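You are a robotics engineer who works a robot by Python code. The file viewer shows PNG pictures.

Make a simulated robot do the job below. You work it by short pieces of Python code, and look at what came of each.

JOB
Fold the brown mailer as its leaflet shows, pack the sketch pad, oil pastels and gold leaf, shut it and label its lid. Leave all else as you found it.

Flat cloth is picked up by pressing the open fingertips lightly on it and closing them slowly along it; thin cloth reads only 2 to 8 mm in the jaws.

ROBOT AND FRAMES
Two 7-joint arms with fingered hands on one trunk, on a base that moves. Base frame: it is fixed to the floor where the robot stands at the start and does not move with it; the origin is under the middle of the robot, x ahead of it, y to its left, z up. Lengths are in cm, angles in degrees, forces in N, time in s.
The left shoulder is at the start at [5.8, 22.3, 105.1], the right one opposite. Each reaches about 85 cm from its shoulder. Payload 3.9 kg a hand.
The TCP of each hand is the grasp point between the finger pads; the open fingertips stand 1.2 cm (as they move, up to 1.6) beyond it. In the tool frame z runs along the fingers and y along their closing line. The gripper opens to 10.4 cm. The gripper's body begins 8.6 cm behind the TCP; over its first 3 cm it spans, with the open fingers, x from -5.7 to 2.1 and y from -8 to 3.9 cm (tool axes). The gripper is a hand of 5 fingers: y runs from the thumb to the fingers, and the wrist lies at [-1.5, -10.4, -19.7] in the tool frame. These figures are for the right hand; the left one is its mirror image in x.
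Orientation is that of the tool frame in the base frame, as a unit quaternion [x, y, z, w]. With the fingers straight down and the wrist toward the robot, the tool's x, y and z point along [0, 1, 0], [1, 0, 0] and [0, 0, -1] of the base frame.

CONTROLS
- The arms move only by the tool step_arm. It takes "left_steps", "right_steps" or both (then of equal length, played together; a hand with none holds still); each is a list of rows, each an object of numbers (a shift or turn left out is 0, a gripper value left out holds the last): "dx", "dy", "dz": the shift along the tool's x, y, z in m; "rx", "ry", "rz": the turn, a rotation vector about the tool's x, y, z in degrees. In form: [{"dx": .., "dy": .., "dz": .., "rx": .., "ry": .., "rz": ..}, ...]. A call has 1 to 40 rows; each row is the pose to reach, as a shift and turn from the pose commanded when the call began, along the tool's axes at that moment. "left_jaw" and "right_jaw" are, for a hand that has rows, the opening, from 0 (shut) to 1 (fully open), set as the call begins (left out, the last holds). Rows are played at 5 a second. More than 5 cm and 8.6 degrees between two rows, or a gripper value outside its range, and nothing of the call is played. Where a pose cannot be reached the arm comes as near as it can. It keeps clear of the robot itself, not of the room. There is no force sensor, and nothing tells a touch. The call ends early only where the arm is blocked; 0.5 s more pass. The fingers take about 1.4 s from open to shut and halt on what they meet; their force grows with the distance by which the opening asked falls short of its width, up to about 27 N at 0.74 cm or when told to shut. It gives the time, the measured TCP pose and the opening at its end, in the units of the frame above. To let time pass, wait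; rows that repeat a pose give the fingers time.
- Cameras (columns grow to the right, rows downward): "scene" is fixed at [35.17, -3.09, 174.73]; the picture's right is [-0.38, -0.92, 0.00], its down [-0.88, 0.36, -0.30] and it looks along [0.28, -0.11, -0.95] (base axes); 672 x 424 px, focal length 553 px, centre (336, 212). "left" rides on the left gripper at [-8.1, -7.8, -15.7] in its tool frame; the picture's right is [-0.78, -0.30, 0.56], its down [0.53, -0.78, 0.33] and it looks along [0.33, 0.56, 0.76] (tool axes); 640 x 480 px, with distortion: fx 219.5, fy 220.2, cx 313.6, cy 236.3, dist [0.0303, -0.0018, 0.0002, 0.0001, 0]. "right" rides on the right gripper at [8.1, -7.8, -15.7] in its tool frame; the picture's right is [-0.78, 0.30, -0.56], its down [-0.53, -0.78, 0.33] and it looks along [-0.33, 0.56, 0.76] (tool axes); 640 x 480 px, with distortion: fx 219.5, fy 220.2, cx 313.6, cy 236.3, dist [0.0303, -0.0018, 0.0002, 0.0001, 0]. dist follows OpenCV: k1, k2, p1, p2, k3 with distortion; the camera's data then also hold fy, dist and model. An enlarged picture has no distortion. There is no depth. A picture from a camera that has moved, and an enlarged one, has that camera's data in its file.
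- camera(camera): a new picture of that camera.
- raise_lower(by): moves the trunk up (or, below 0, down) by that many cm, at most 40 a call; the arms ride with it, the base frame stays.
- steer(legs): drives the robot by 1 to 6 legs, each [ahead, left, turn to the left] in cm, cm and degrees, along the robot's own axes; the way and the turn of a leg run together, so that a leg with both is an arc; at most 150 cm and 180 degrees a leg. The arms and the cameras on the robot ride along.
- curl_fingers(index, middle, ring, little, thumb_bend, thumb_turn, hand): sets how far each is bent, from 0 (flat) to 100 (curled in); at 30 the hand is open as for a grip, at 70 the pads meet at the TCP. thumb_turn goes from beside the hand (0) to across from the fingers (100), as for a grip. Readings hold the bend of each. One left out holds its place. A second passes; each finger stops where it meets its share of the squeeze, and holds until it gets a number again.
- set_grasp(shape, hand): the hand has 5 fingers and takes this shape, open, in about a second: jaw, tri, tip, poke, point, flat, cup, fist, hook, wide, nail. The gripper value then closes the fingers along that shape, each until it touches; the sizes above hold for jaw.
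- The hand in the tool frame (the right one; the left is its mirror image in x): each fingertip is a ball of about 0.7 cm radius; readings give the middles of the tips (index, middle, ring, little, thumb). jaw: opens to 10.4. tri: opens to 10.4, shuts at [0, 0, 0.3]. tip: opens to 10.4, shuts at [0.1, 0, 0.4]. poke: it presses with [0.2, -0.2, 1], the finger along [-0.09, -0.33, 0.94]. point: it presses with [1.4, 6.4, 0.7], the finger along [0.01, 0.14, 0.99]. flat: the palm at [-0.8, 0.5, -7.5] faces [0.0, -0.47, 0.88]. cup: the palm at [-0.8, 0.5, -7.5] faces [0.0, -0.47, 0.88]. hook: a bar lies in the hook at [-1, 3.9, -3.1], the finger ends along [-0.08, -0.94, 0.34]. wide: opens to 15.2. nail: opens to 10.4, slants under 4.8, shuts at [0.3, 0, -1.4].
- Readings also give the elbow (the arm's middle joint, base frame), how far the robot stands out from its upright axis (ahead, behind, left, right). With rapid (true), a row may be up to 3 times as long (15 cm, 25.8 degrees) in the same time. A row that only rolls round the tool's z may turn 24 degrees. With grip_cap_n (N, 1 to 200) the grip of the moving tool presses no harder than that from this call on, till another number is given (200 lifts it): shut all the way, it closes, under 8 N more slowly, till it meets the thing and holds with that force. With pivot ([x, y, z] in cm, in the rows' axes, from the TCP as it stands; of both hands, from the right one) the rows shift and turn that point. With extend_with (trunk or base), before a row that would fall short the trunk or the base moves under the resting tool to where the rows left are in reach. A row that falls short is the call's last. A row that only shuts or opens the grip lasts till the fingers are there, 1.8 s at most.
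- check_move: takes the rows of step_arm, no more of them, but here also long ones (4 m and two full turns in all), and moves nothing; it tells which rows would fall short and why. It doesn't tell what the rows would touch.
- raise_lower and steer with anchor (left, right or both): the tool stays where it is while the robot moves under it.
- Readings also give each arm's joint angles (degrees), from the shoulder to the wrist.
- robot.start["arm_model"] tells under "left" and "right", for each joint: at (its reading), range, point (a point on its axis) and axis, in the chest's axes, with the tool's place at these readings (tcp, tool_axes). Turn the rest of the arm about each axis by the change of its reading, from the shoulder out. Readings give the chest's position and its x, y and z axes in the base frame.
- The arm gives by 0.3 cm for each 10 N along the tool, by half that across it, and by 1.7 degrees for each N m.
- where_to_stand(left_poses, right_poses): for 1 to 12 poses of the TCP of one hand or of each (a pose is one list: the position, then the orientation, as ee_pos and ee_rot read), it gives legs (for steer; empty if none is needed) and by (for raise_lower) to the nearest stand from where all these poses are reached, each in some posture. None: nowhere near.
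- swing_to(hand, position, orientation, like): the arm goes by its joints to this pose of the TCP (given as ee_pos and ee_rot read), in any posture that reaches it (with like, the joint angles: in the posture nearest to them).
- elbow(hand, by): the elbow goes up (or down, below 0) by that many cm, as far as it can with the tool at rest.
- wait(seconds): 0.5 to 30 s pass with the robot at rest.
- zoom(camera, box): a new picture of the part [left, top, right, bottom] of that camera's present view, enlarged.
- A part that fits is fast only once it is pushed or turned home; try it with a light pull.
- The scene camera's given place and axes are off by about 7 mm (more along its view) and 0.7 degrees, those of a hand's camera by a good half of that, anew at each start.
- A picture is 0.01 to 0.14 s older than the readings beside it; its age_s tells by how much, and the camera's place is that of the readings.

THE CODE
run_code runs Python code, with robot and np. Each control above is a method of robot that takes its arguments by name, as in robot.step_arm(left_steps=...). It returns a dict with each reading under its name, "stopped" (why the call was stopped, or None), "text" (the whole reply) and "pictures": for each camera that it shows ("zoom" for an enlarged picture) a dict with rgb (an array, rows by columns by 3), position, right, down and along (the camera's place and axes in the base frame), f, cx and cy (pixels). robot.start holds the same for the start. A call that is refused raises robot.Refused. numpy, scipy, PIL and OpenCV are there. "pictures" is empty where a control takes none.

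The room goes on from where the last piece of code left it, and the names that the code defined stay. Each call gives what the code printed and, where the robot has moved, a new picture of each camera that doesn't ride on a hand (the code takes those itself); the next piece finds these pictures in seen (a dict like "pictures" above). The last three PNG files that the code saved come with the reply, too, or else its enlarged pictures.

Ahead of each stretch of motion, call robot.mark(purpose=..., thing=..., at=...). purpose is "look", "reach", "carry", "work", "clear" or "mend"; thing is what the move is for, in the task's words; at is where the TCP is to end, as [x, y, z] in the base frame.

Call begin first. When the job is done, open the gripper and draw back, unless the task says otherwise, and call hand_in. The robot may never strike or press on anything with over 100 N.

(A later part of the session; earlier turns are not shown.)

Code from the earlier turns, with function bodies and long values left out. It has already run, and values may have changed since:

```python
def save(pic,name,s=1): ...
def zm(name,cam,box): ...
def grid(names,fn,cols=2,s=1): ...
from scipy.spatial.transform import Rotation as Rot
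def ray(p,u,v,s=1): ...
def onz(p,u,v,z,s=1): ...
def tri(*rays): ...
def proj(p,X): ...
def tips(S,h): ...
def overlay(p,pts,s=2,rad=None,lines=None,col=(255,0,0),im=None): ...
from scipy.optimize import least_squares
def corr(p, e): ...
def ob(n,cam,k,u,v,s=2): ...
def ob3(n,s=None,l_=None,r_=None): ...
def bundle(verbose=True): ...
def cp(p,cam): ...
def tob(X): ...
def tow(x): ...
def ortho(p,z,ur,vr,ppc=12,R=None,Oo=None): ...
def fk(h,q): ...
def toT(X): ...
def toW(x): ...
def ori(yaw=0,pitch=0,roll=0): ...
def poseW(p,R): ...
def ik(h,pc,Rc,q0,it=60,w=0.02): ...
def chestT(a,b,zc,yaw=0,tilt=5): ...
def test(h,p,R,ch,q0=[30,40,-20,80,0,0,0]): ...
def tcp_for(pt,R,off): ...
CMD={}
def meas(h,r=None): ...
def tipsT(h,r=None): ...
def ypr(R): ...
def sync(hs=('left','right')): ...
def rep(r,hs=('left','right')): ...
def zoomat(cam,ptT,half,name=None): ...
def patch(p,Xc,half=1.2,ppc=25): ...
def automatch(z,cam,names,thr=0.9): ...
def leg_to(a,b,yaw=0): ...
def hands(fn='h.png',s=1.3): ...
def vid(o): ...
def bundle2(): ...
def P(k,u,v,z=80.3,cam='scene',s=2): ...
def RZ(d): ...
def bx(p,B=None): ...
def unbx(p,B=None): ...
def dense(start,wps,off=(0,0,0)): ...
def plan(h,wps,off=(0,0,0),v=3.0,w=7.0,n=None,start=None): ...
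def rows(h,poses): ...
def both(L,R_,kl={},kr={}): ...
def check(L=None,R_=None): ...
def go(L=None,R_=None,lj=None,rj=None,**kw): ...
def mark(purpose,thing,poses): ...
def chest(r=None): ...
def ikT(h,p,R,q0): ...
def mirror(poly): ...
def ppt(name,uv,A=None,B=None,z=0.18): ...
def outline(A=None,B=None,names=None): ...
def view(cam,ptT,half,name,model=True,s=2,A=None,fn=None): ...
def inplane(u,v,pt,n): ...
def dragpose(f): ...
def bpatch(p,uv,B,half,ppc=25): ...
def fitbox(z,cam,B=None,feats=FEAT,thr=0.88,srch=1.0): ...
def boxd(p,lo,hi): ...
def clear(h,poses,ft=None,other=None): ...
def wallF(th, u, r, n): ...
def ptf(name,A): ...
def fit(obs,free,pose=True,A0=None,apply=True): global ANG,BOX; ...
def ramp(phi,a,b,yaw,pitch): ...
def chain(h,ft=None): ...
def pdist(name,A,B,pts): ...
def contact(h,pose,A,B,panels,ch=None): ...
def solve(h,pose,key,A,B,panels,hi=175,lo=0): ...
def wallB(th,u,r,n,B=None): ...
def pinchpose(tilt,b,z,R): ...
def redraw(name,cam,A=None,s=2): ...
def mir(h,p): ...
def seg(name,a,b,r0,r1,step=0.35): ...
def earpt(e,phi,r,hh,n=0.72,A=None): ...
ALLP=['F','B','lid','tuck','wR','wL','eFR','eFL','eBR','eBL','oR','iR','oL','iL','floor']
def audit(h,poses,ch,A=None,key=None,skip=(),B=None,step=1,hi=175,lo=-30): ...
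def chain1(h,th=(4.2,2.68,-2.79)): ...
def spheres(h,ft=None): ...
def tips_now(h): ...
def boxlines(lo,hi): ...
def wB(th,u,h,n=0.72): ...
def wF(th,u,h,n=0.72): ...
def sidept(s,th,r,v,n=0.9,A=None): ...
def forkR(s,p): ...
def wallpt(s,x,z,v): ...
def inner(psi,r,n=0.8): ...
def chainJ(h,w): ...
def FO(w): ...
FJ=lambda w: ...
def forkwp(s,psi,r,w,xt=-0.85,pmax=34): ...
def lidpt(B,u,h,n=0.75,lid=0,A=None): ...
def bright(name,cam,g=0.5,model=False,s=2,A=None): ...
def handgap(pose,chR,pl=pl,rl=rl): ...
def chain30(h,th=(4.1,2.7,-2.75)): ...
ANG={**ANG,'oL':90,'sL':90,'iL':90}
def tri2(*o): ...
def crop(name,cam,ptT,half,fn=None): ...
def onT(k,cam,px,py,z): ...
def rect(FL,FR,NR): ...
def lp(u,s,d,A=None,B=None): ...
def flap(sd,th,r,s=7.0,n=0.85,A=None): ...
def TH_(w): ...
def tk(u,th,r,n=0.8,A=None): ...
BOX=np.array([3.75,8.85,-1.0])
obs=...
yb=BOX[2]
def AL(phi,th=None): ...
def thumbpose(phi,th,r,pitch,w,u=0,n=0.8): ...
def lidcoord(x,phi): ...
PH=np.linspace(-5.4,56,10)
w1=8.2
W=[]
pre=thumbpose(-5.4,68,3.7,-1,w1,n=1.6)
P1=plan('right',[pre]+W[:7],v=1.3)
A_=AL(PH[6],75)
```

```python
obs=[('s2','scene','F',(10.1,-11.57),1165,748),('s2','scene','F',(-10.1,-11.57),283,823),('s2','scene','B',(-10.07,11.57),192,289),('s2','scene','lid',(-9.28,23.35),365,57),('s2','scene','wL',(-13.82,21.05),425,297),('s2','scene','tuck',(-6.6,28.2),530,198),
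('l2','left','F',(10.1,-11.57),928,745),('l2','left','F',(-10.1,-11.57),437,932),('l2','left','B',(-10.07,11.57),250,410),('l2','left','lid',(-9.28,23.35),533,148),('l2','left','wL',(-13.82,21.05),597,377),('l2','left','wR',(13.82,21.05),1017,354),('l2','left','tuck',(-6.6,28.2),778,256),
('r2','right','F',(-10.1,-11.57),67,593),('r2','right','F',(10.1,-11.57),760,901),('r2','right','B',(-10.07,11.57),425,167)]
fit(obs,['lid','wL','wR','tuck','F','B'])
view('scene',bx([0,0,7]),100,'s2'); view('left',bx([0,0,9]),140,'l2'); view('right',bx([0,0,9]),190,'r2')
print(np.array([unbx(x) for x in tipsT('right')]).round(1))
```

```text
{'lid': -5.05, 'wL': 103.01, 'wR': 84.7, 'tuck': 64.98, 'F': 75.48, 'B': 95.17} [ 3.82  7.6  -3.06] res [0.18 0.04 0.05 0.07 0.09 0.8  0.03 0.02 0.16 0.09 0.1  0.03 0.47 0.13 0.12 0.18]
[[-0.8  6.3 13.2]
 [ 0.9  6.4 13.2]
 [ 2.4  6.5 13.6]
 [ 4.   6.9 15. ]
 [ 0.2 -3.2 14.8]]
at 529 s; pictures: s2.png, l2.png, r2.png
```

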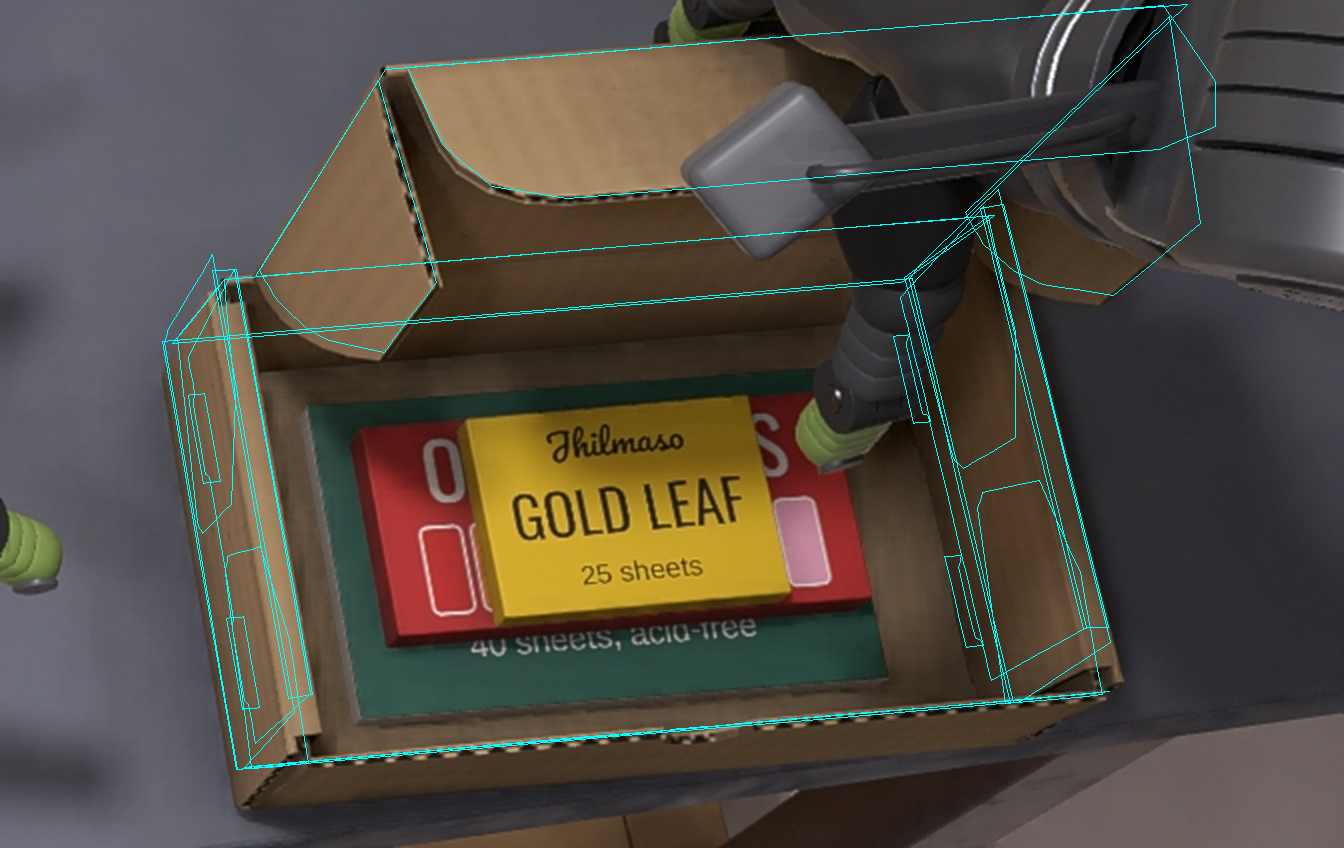

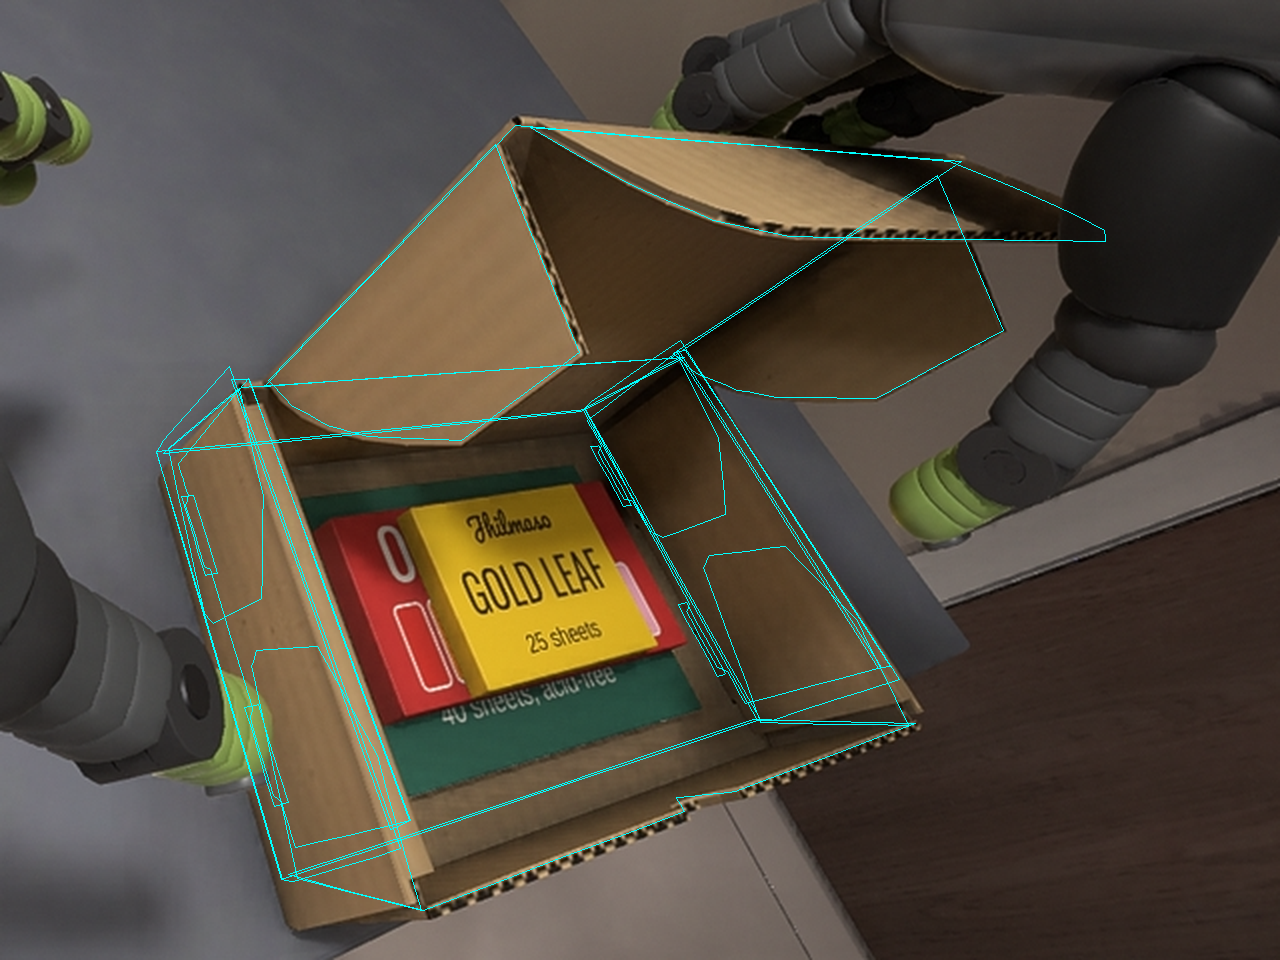

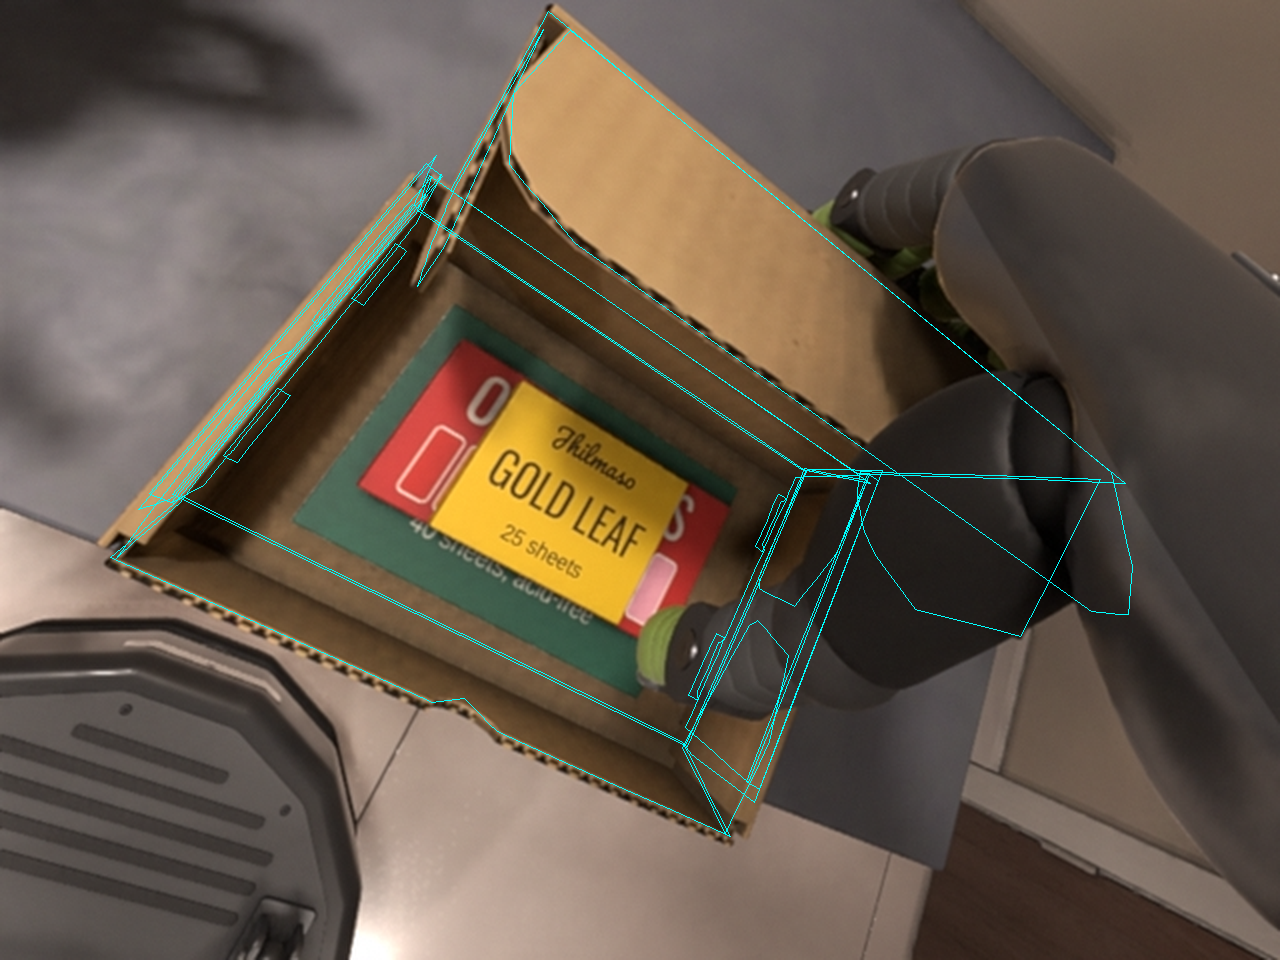

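```python
ANG['F']=84.5; ANG['B']=86.4
obs=[('s2','scene','floor',(-10.36,-6.08),243,809,0),('s2','scene','F',(10.1,-11.57),1110,694),('s2','scene','F',(-10.1,-11.57),308,763),('s2','scene','B',(-10.07,11.57),227,282),('s2','scene','lid',(-9.28,23.35),384,69),('s2','scene','wL',(-13.82,21.05),438,287),('s2','scene','tuck',(-6.6,28.2),540,198),
('l2','left','floor',(-10.36,-6.08),292,928,0),('l2','left','F',(10.1,-11.57),916,724),('l2','left','F',(-10.1,-11.57),424,912),('l2','left','B',(-10.07,11.57),238,386),('l2','left','lid',(-9.28,23.35),518,124),('l2','left','wL',(-13.82,21.05),581,353),('l2','left','wR',(13.82,21.05),1003,330),('l2','left','tuck',(-6.6,28.2),770,234),
('r2','right','F',(-10.1,-11.57),112,560),('r2','right','F',(10.1,-11.57),730,836),('r2','right','B',(-10.07,11.57),430,180),('r2','right','lid',(-9.28,23.35),550,10)]
fit(obs,['lid','wL','wR','tuck','F','B'])
view('scene',bx([0,0,7]),100,'s3'); view('left',bx([-8,0,5]),110,'l3'); view('right',bx([-8,0,5]),110,'r3')
print(np.array([unbx(x) for x in tipsT('right')]).round(1))
print(np.array([unbx(x) for x in tipsT('left')]).round(1))
```

```text
{'lid': 5.2, 'wL': 103.4, 'wR': 85.52, 'tuck': 66.0, 'F': 86.28, 'B': 84.6} [ 3.74  6.55 -3.1 ] res [0.08 0.08 0.07 0.08 0.01 0.15 0.56 0.02 0.13 0.07 0.13 0.09 0.06 0.01 0.31 0.11 0.13 0.14 0.03]
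[[-0.8  7.3 13.2]
 [ 0.9  7.5 13.2]
 [ 2.5  7.6 13.6]
 [ 4.   8.  15. ]
 [ 0.3 -2.1 14.8]]
[[-18.1   8.9  13.4]
 [-18.8   8.8  11.9]
 [-20.    8.9  10.7]
 [-22.5   8.6  10.4]
 [-18.1  -2.9  13.1]]
at 534 s; pictures: s3.png, l3.png, r3.png
```

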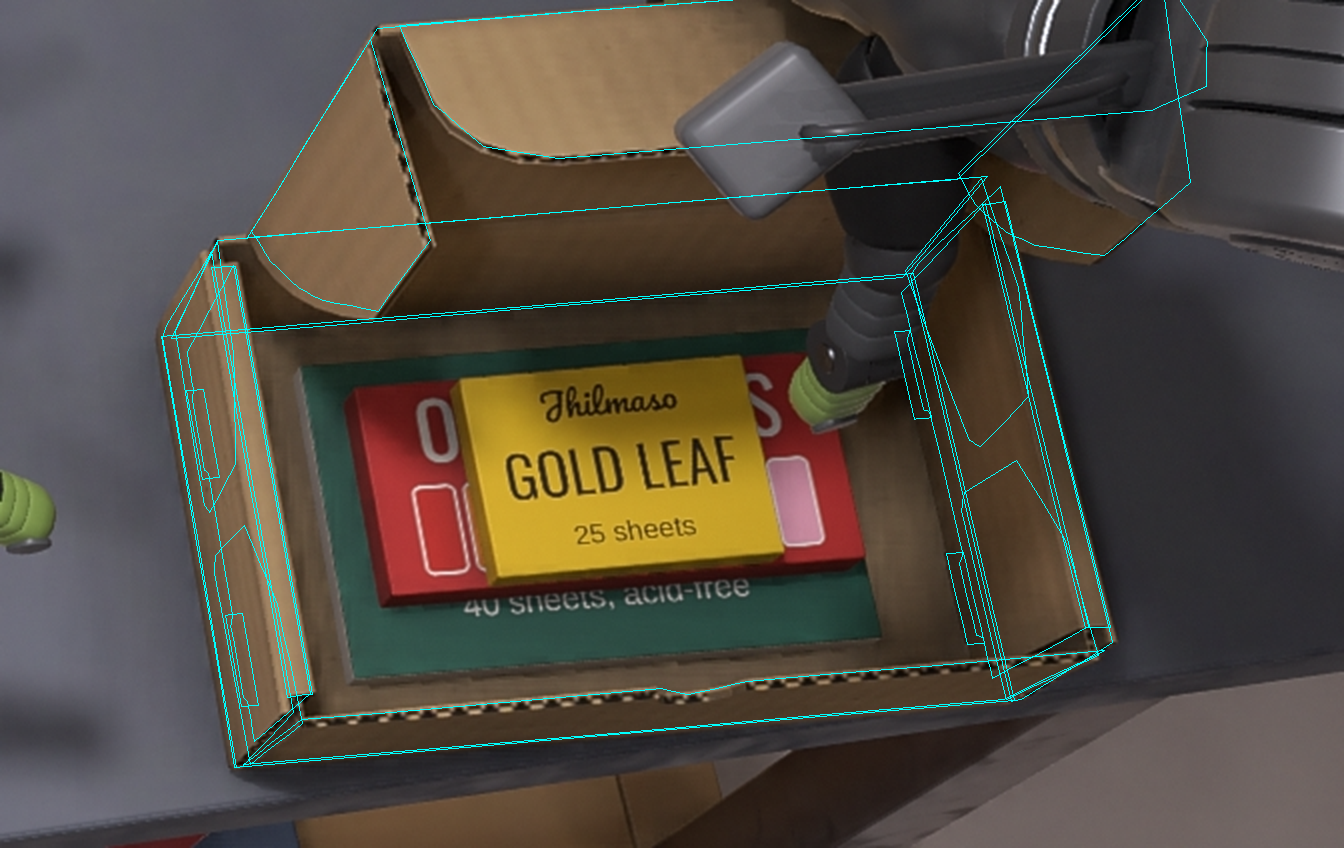

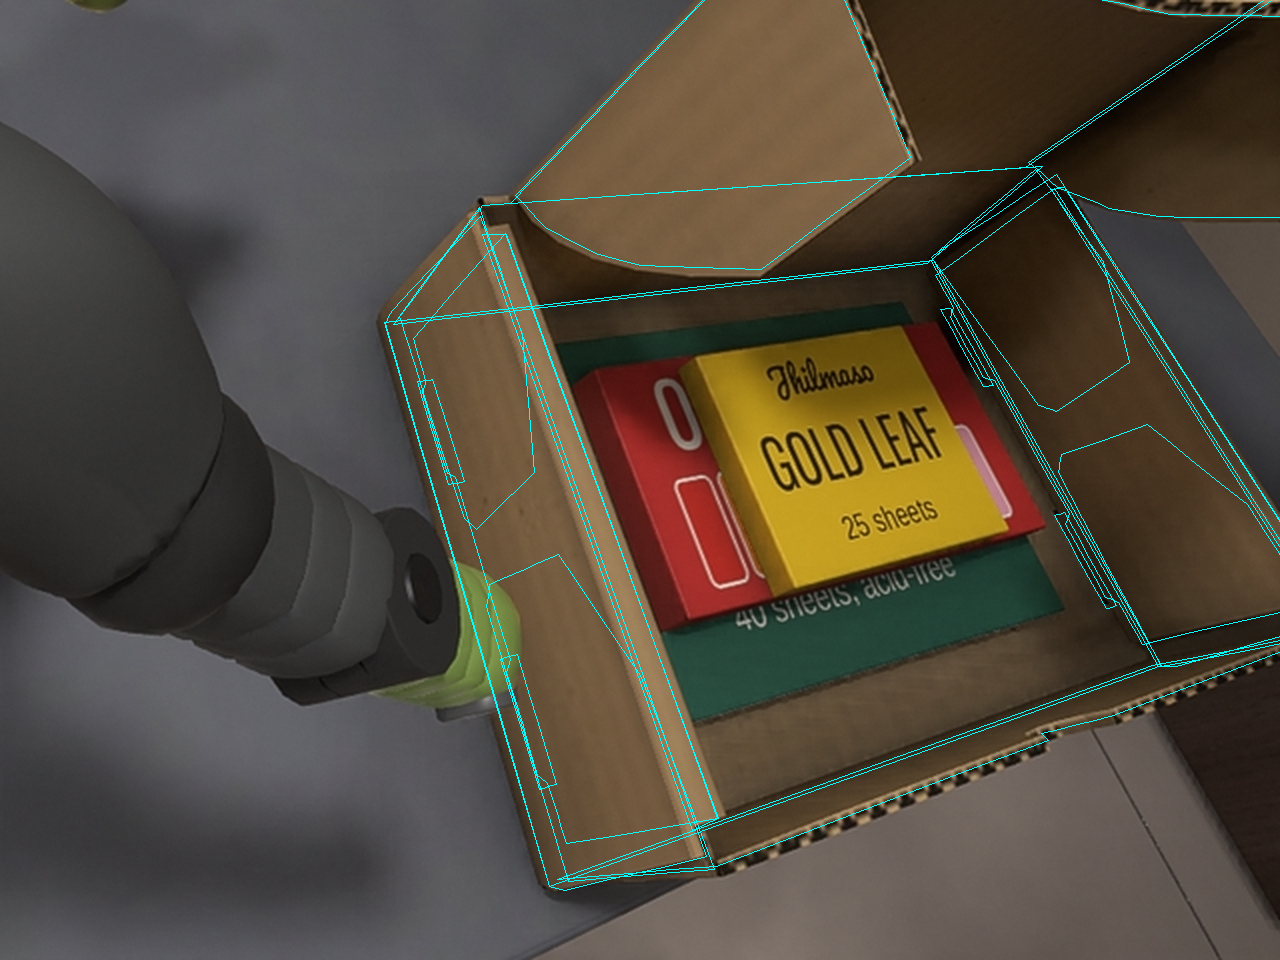

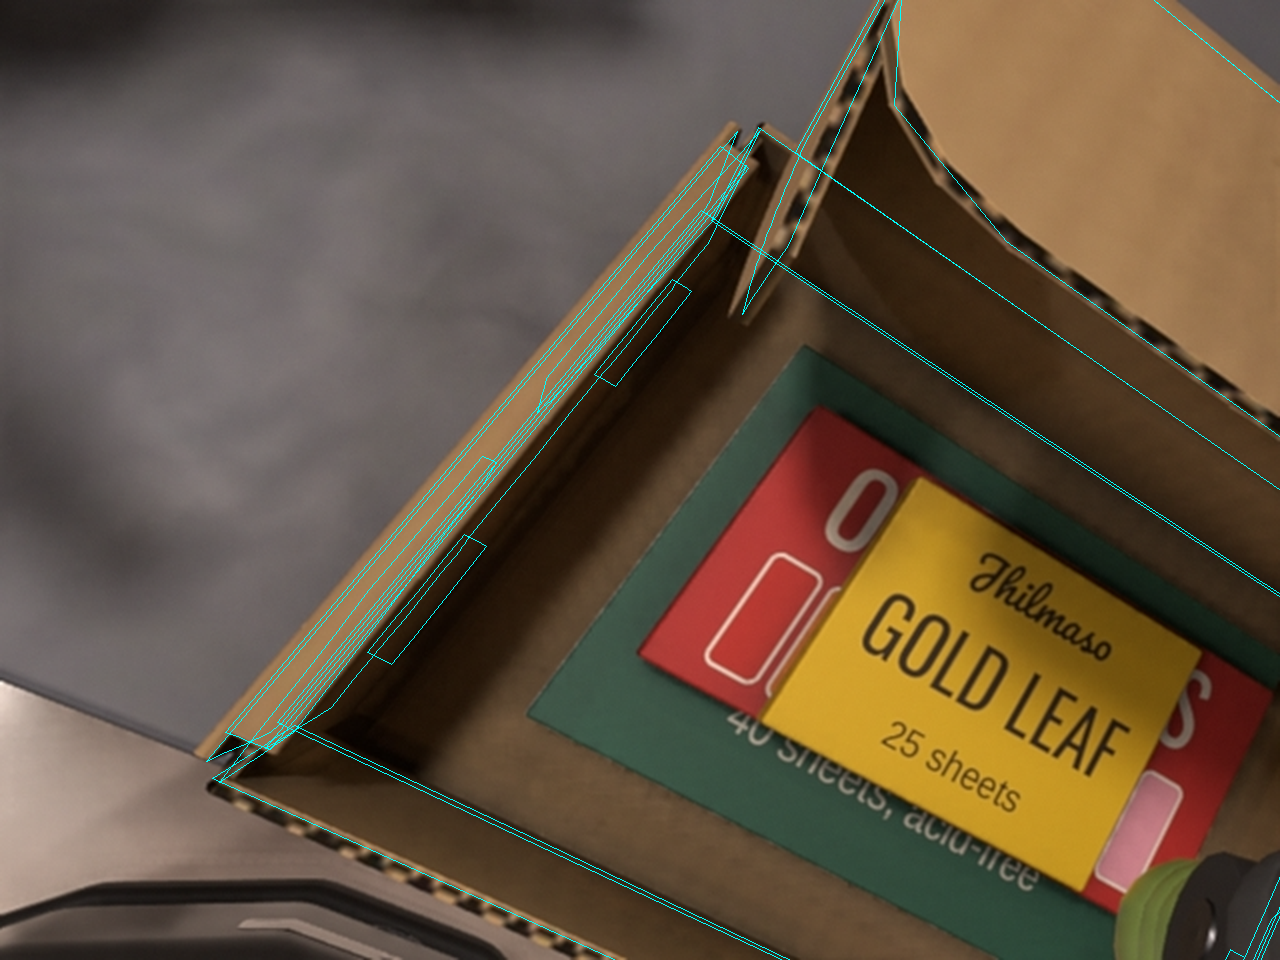

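```python
B0=BOX.copy(); B1=np.array([3.9,10.0,-1.0])
wl=7.6
def bracepose(B,z,u=-10.2,roll=-55):
    # thumb and index level and in line over the wall top
    T_=FJ(wl); d=T_[0]-T_[4]
    def res(x):
        R=ori(B[2]+x[0],x[1],roll); e=Rot.from_euler('z',-B[2],degrees=True).apply(R@d); return [e[0],e[2]]
    x=least_squares(res,[0,0]).x; R=ori(B[2]+x[0],x[1],roll)
    return tcp_for(bx([u,0,z],B),R,(T_[0]+T_[4])/2),R
pb=bracepose(B0,6.35); print(ypr(pb[1]),np.array([unbx(pb[0]+pb[1]@t) for t in FJ(wl)]).round(2))
chL=chainJ('left',wl)
for pn in ['sL','oL','wL','lid','B','F']:
    print(pn,[contact('left',pb,AL(ph,66),B0,[pn],chL)[:3] for ph in (0,30,60,90)])
def fingpose(phi,s,pitch,w,B,u=0,d=-0.8):
    R=ori(B[2],pitch); return tcp_for(lp(u,s,d,AL(phi),B),R,FO(w)),R
chR=chainJ('right',8.2)
print('now',[contact('right',CMD['right'],ANG,B0,[pn],chR) for pn in ('lid','tuck')])
for ph,s,pit in [(5,7.9,-11),(12,8.1,-13),(20,8.2,-15),(28,8.2,-16),(34,8.0,-17),(40,7.4,-17),(45,6.6,-16),(50,5.7,-15),(56,4.8,-13)]:
    po=fingpose(ph,s,pit,8.2,B1); A=AL(ph,66)
    T_=po[0]+po[1]@TH_(8.2); o=lp(0,0,0,A,B1)
    print(ph,[contact('right',po,A,B1,[pn],chR)[:3] for pn in ('lid','tuck')],'thumb s,d',round((T_-o)@(lp(0,1,0,A,B1)-o),1),round((T_-o)@(lp(0,0,1,A,B1)-o),1))
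```

```text
[ -0.84  -3.01 -55.  ] [[-10.2    4.57   6.35]
 [-11.21   4.49   4.92]
 [-12.39   4.4    3.86]
 [-14.35   4.52   3.2 ]
 [-10.2   -4.57   6.35]]
sL [(-0.26, 'sL', 'Ta0.0'), (-0.26, 'sL', 'Ta0.0'), (-0.26, 'sL', 'Ta0.0'), (-0.26, 'sL', 'Ta0.0')]
oL [(-0.2, 'oL', 'Ta0.0'), (-0.2, 'oL', 'Ta0.0'), (-0.2, 'oL', 'Ta0.0'), (-0.2, 'oL', 'Ta0.0')]
wL [(0.55, 'wL', 'Id0.0'), (0.37, 'wL', 'Id0.0'), (0.14, 'wL', 'Id0.0'), (0.29, 'wL', 'Ta0.0')]
lid [(1.44, 'lid', 'Id0.0'), (0.87, 'lid', 'Id0.0'), (0.19, 'lid', 'Id0.0'), (0.29, 'lid', 'Ta0.0')]
B [(1.38, 'B', 'Id0.3'), (1.38, 'B', 'Id0.3'), (1.38, 'B', 'Id0.3'), (1.38, 'B', 'Id0.3')]
F [(1.13, 'F', 'Ta0.3'), (1.13, 'F', 'Ta0.3'), (1.13, 'F', 'Ta0.3'), (1.13, 'F', 'Ta0.3')]
now [(-0.02, 'lid', 'Id0.0', array([-0.9, 19.2, -0.7])), (0.63, 'tuck', 'Ip1.0', array([-1.1, 22.3, -1.2]))]
5 [(-0.04, 'lid', 'Id0.0'), (1.18, 'tuck', 'Ip0.7')] thumb s,d 10.6 8.5
12 [(-0.04, 'lid', 'Id0.0'), (1.7, 'tuck', 'Im1.4')] thumb s,d 12.2 8.0
20 [(-0.04, 'lid', 'Id0.0'), (1.72, 'tuck', 'Ta0.7')] thumb s,d 13.8 7.2
28 [(-0.04, 'lid', 'Id0.0'), (1.24, 'tuck', 'Ta0.0')] thumb s,d 15.0 6.2
34 [(-0.04, 'lid', 'Id0.0'), (1.12, 'tuck', 'Ta0.0')] thumb s,d 15.6 5.3
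40 [(-0.03, 'lid', 'Id0.0'), (0.91, 'tuck', 'Ta0.0')] thumb s,d 15.6 4.5
45 [(-0.03, 'lid', 'Id0.0'), (0.56, 'tuck', 'Ta0.0')] thumb s,d 15.1 3.9
50 [(-0.03, 'lid', 'Id0.0'), (0.27, 'tuck', 'Ta0.0')] thumb s,d 14.5 3.3
56 [(-0.03, 'lid', 'Id0.0'), (-0.06, 'tuck', 'Ta0.0')] thumb s,d 13.9 2.7
at 534 s; pictures: none, as the robot has not moved
```

```python
CL=np.array([0.2,0.2,-0.1])
def bp(B,z,**k):
    p,R=bracepose(B,z,**k); return p+CL,R
up=bp(B0,8.0,u=-10.8); dn=bp(B0,6.1)
PL=plan('left',[up,bp(B0,7.0),dn],v=1.8)
t=check(PL,None); clear('left',PL)
if 'every row' in t:
    mark('reach','left wall of the brown mailer (hold it down)',PL)
    go(PL,None,lj=wl/10.4)
    print(np.array([unbx(x) for x in tipsT('left')]).round(2))
    view('scene',bx([-6,0,7]),70,'s2'); view('left',bx([-6,0,6]),170,'l2'); view('right',bx([-10,0,6]),110,'r2')
```

```text
8 rows: every row is in reach
left fingertips at the last pose, as now bent (base frame): [[60.9, -39.6, 86.1], [61.0, -38.7, 84.7], [61.4, -37.5, 83.6], [61.7, -35.0, 83.4], [49.6, -35.9, 86.4]]
left {'table': (2.4, 't3', 7), 'printer': (3.2, 'k3', 2), 'label': (4.7, 'k3', 0)}
t 538.2
left [-6.86  7.28  6.29] [ -0.8  -2.8 -55.6] w 7.58 err [-0.14 -0.09  0.33] 0.6deg q [ 50.  51. -72. 108.  46. -22.  86.] elb [-48. -20.  22.]
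right [ 3.89  9.23 14.39] [-0.6 -9.5 -0.1] w 8.05 err [ 0.11 -0.13  0.03] 0.2deg q [ 80.  25. -76. 101.  54. -92.  71.] elb [33. -8. 30.]
[[-10.14   4.71   6.43]
 [-11.08   4.62   4.89]
 [-12.31   4.57   3.86]
 [-14.43   4.35   3.32]
 [-10.08  -4.54   6.59]]
at 538 s; pictures: scene, s2.png, l2.png, r2.png
```

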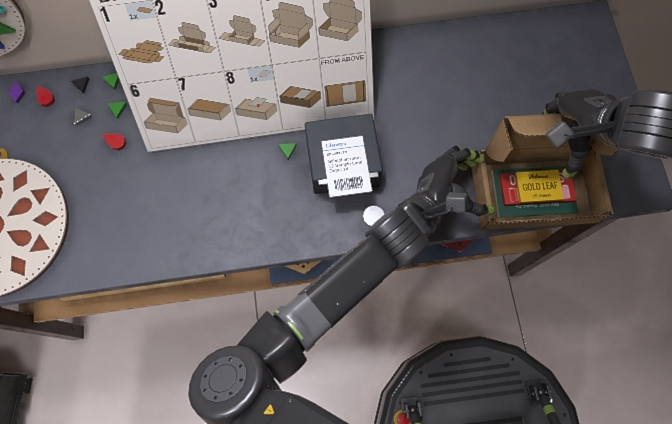

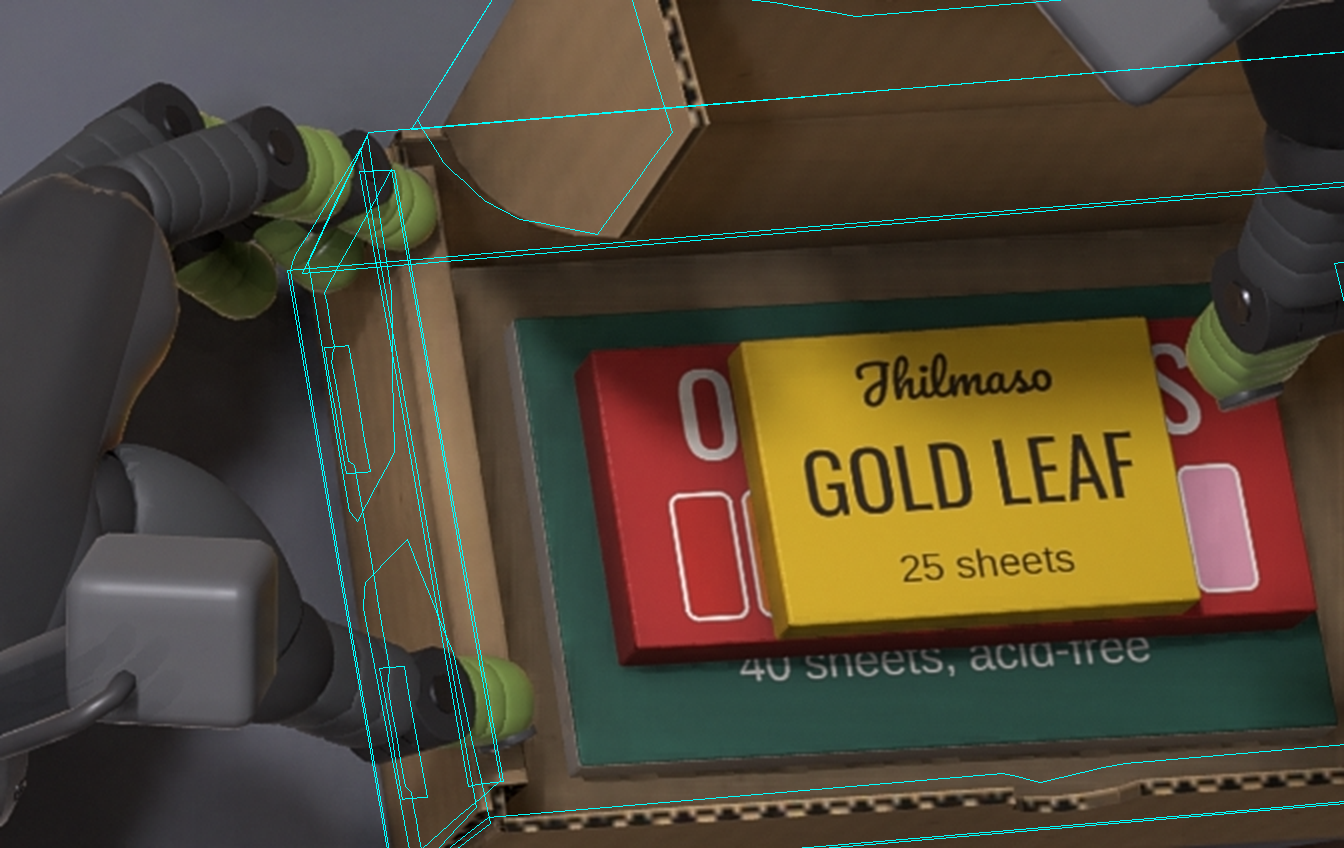

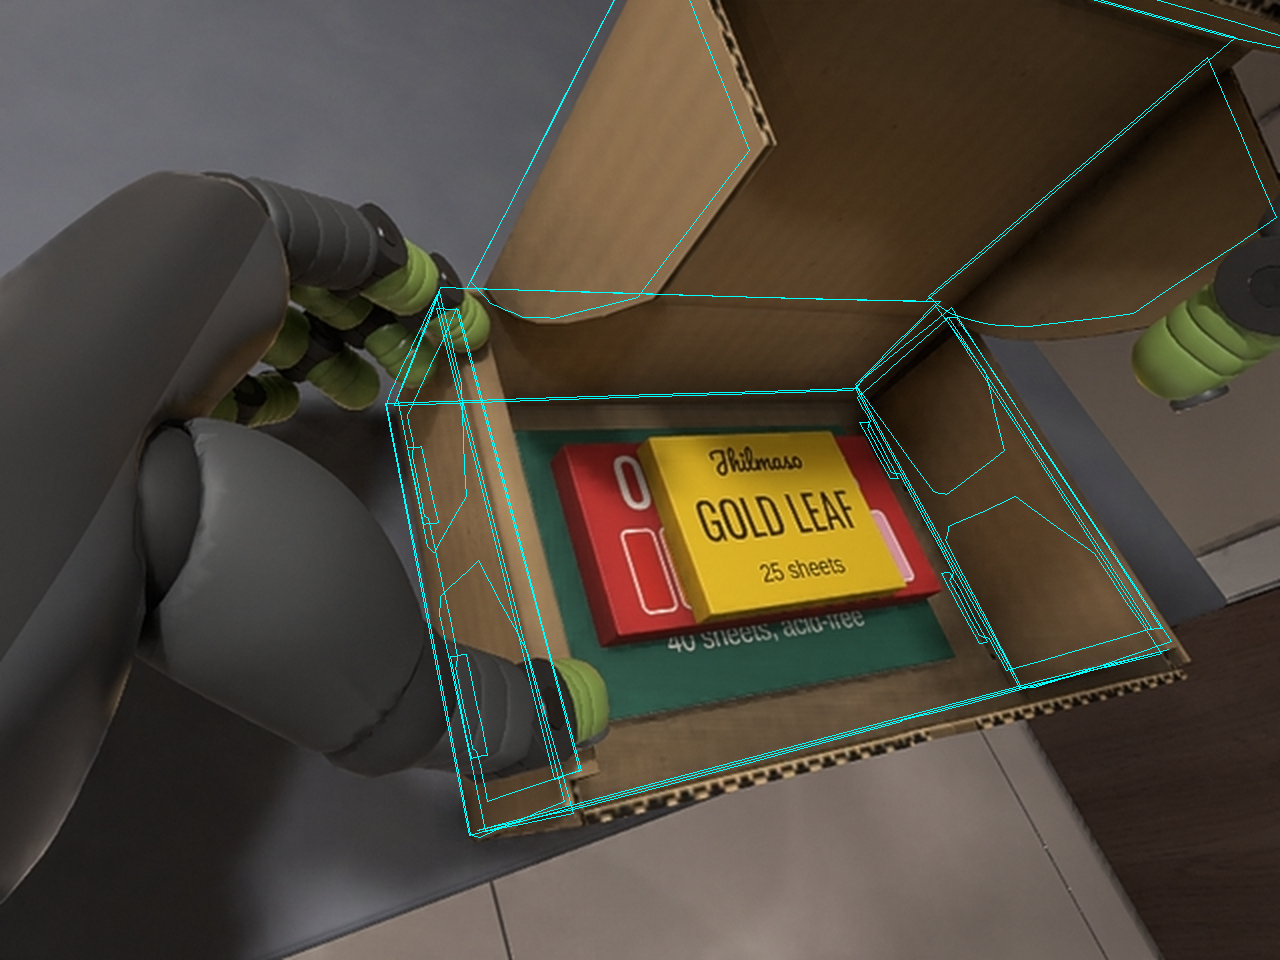

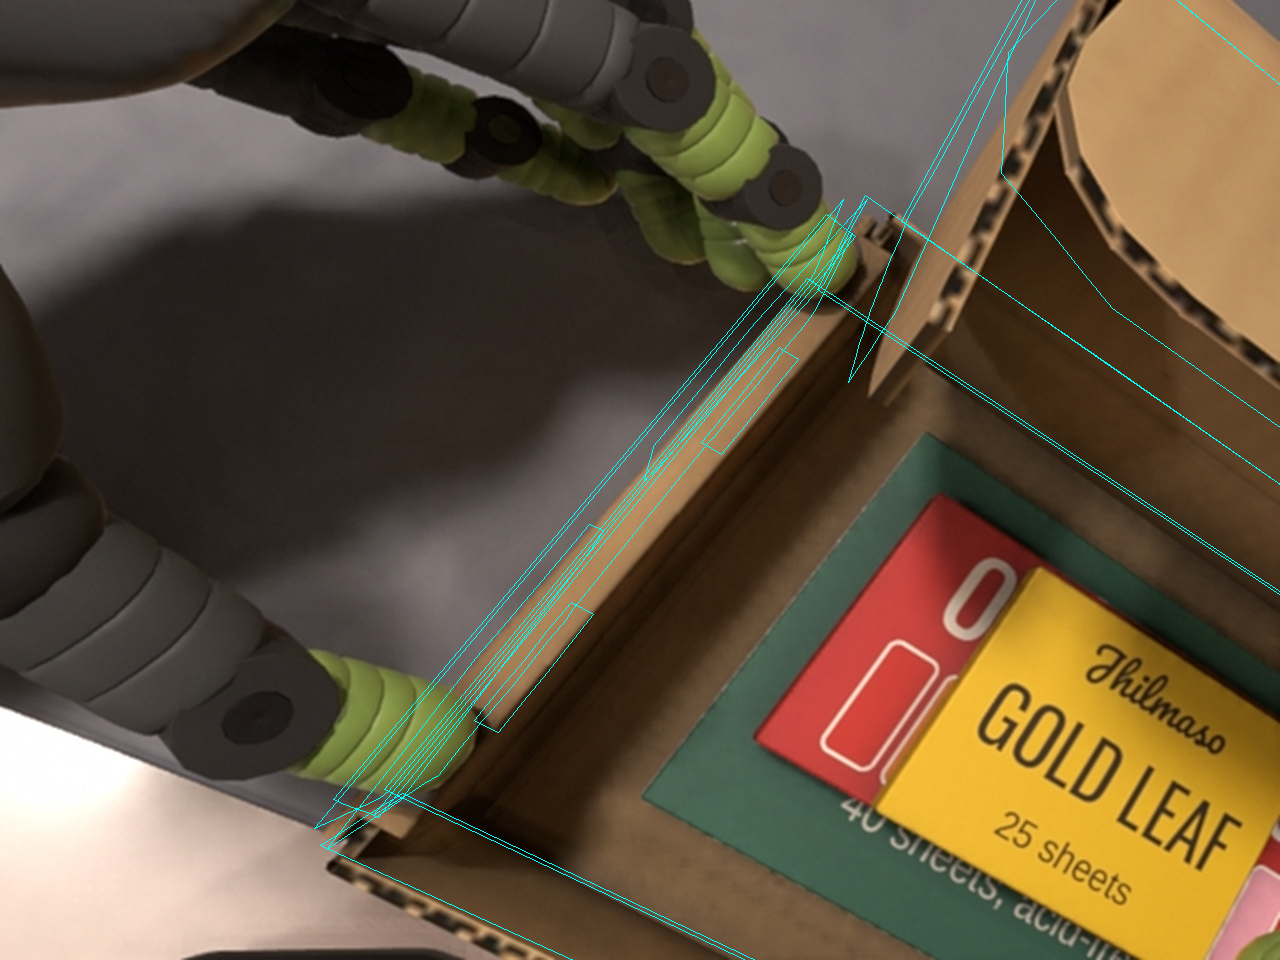

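```python
obs=[('s2','scene','F',(-10.1,-11.57),505,821),('s2','scene','B',(-10.07,11.57),402,134),('s2','scene','wL',(-13.82,21.05),704,121),
('l2','left','F',(10.1,-11.57),1183,673),('l2','left','F',(-10.1,-11.57),584,817),('l2','left','wL',(-13.82,21.05),770,144),
('r2','right','F',(-10.1,-11.57),336,864),('r2','right','B',(-10.07,11.57),893,220)]
fit(obs,['lid','wL'])
B0=BOX.copy()
print(np.array([unbx(x) for x in tipsT('left')]).round(2))
print(np.array([unbx(x) for x in tipsT('right')]).round(2))
view('scene',bx([0,0,7]),100,'s3')
```

```text
{'lid': 3.59, 'wL': 103.13} [ 4.14  6.15 -4.71] res [0.03 0.03 0.02 0.18 0.1  0.03 0.07 0.04]
[[-10.71   4.8    6.43]
 [-11.65   4.68   4.89]
 [-12.88   4.59   3.86]
 [-14.98   4.31   3.32]
 [-10.38  -4.45   6.59]]
[[-1.4   7.61 13.19]
 [ 0.25  7.83 13.21]
 [ 1.82  7.95 13.59]
 [ 3.37  8.43 15.  ]
 [-0.11 -1.8  14.86]]
at 538 s; pictures: s3.png
```

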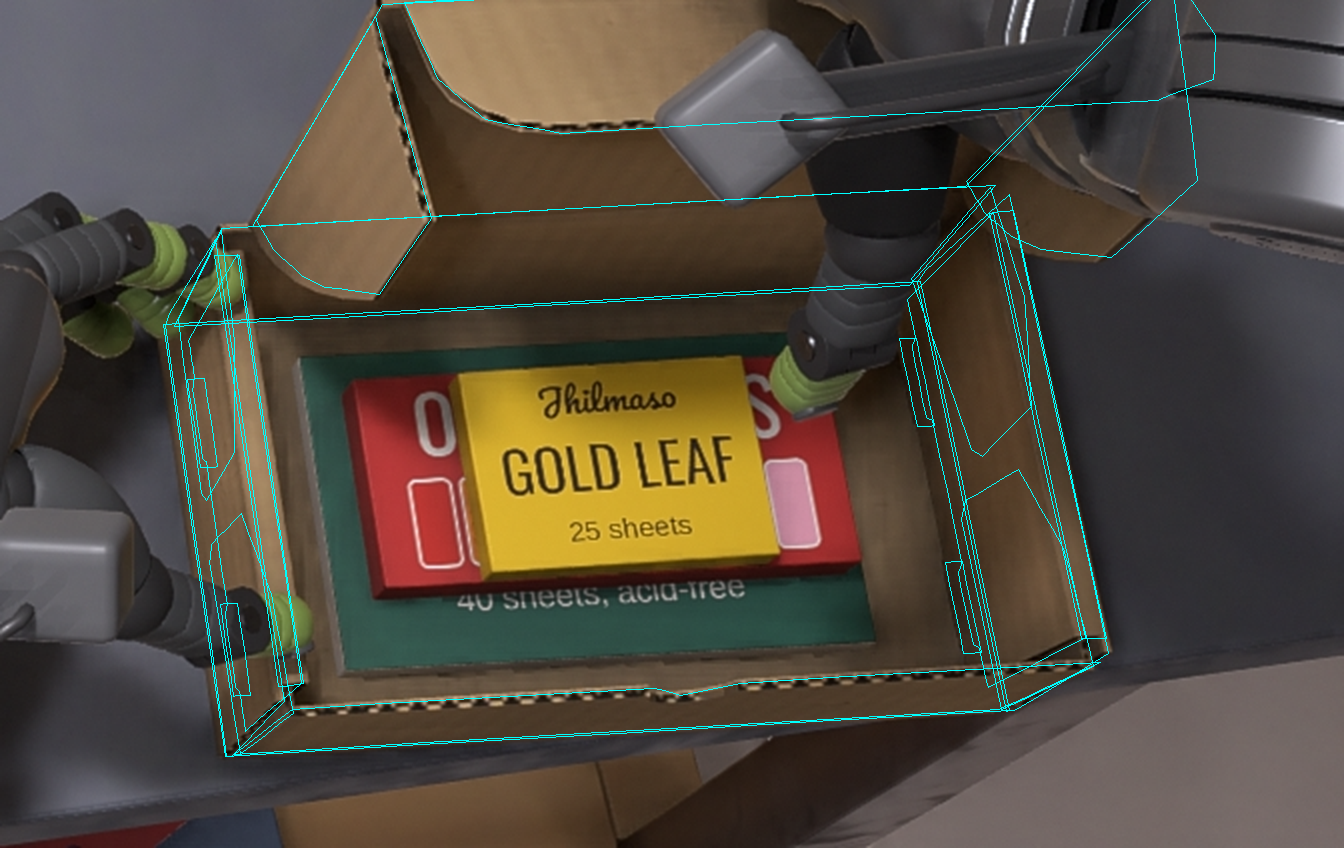

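```python
yb=BOX[2]
TR=[(5,7.9,-11),(12,8.1,-13),(20,8.2,-15),(28,8.2,-16),(34,8.0,-17),(40,7.4,-17),(45,6.6,-16),(50,5.7,-15),(56,4.8,-13)]
CR=np.array([-0.1,0.1,0])
def fp(ph,s,pit,w=8.1,u=-0.3,d=-0.78):
    p,R=fingpose(ph,s,pit,w,BOX,u=u,d=d); return p+CR,R
P1=plan('right',[fp(*x) for x in TR[:4]],v=0.8)
t=check(None,P1); clear('right',P1)
if 'every row' in t:
    mark('work','lid of the brown mailer',P1)
    go(None,P1)
    A_=AL(28,66)
    view('scene',bx([0,0,7]),100,'s2',A=A_); view('left',bx([0,0,9]),220,'l2',A=A_); view('right',bx([-2,0,7]),190,'r2',A=A_)
```

```text
7 rows: every row is in reach
right fingertips at the last pose, as now bent (base frame): [[55.2, -48.0, 93.3], [54.7, -49.7, 93.3], [54.2, -51.2, 93.7], [54.2, -52.9, 95.1], [46.3, -45.5, 96.1]]
right {}
t 540.2
left [-6.72  7.16  6.36] [ -0.7  -3.3 -55.6] w 7.84 err [-0.01 -0.21  0.4 ] 0.7deg q [ 50.  51. -72. 108.  46. -22.  86.] elb [-48. -21.  22.]
right [ 3.71  5.26 14.95] [ -4.9 -15.9   0.1] w 8.03 err [0.05 0.02 0.08] 0.3deg q [  80.   24.  -73.  104.   60. -100.   77.] elb [33. -8. 30.]
at 540 s; pictures: scene, s2.png, l2.png, r2.png
```

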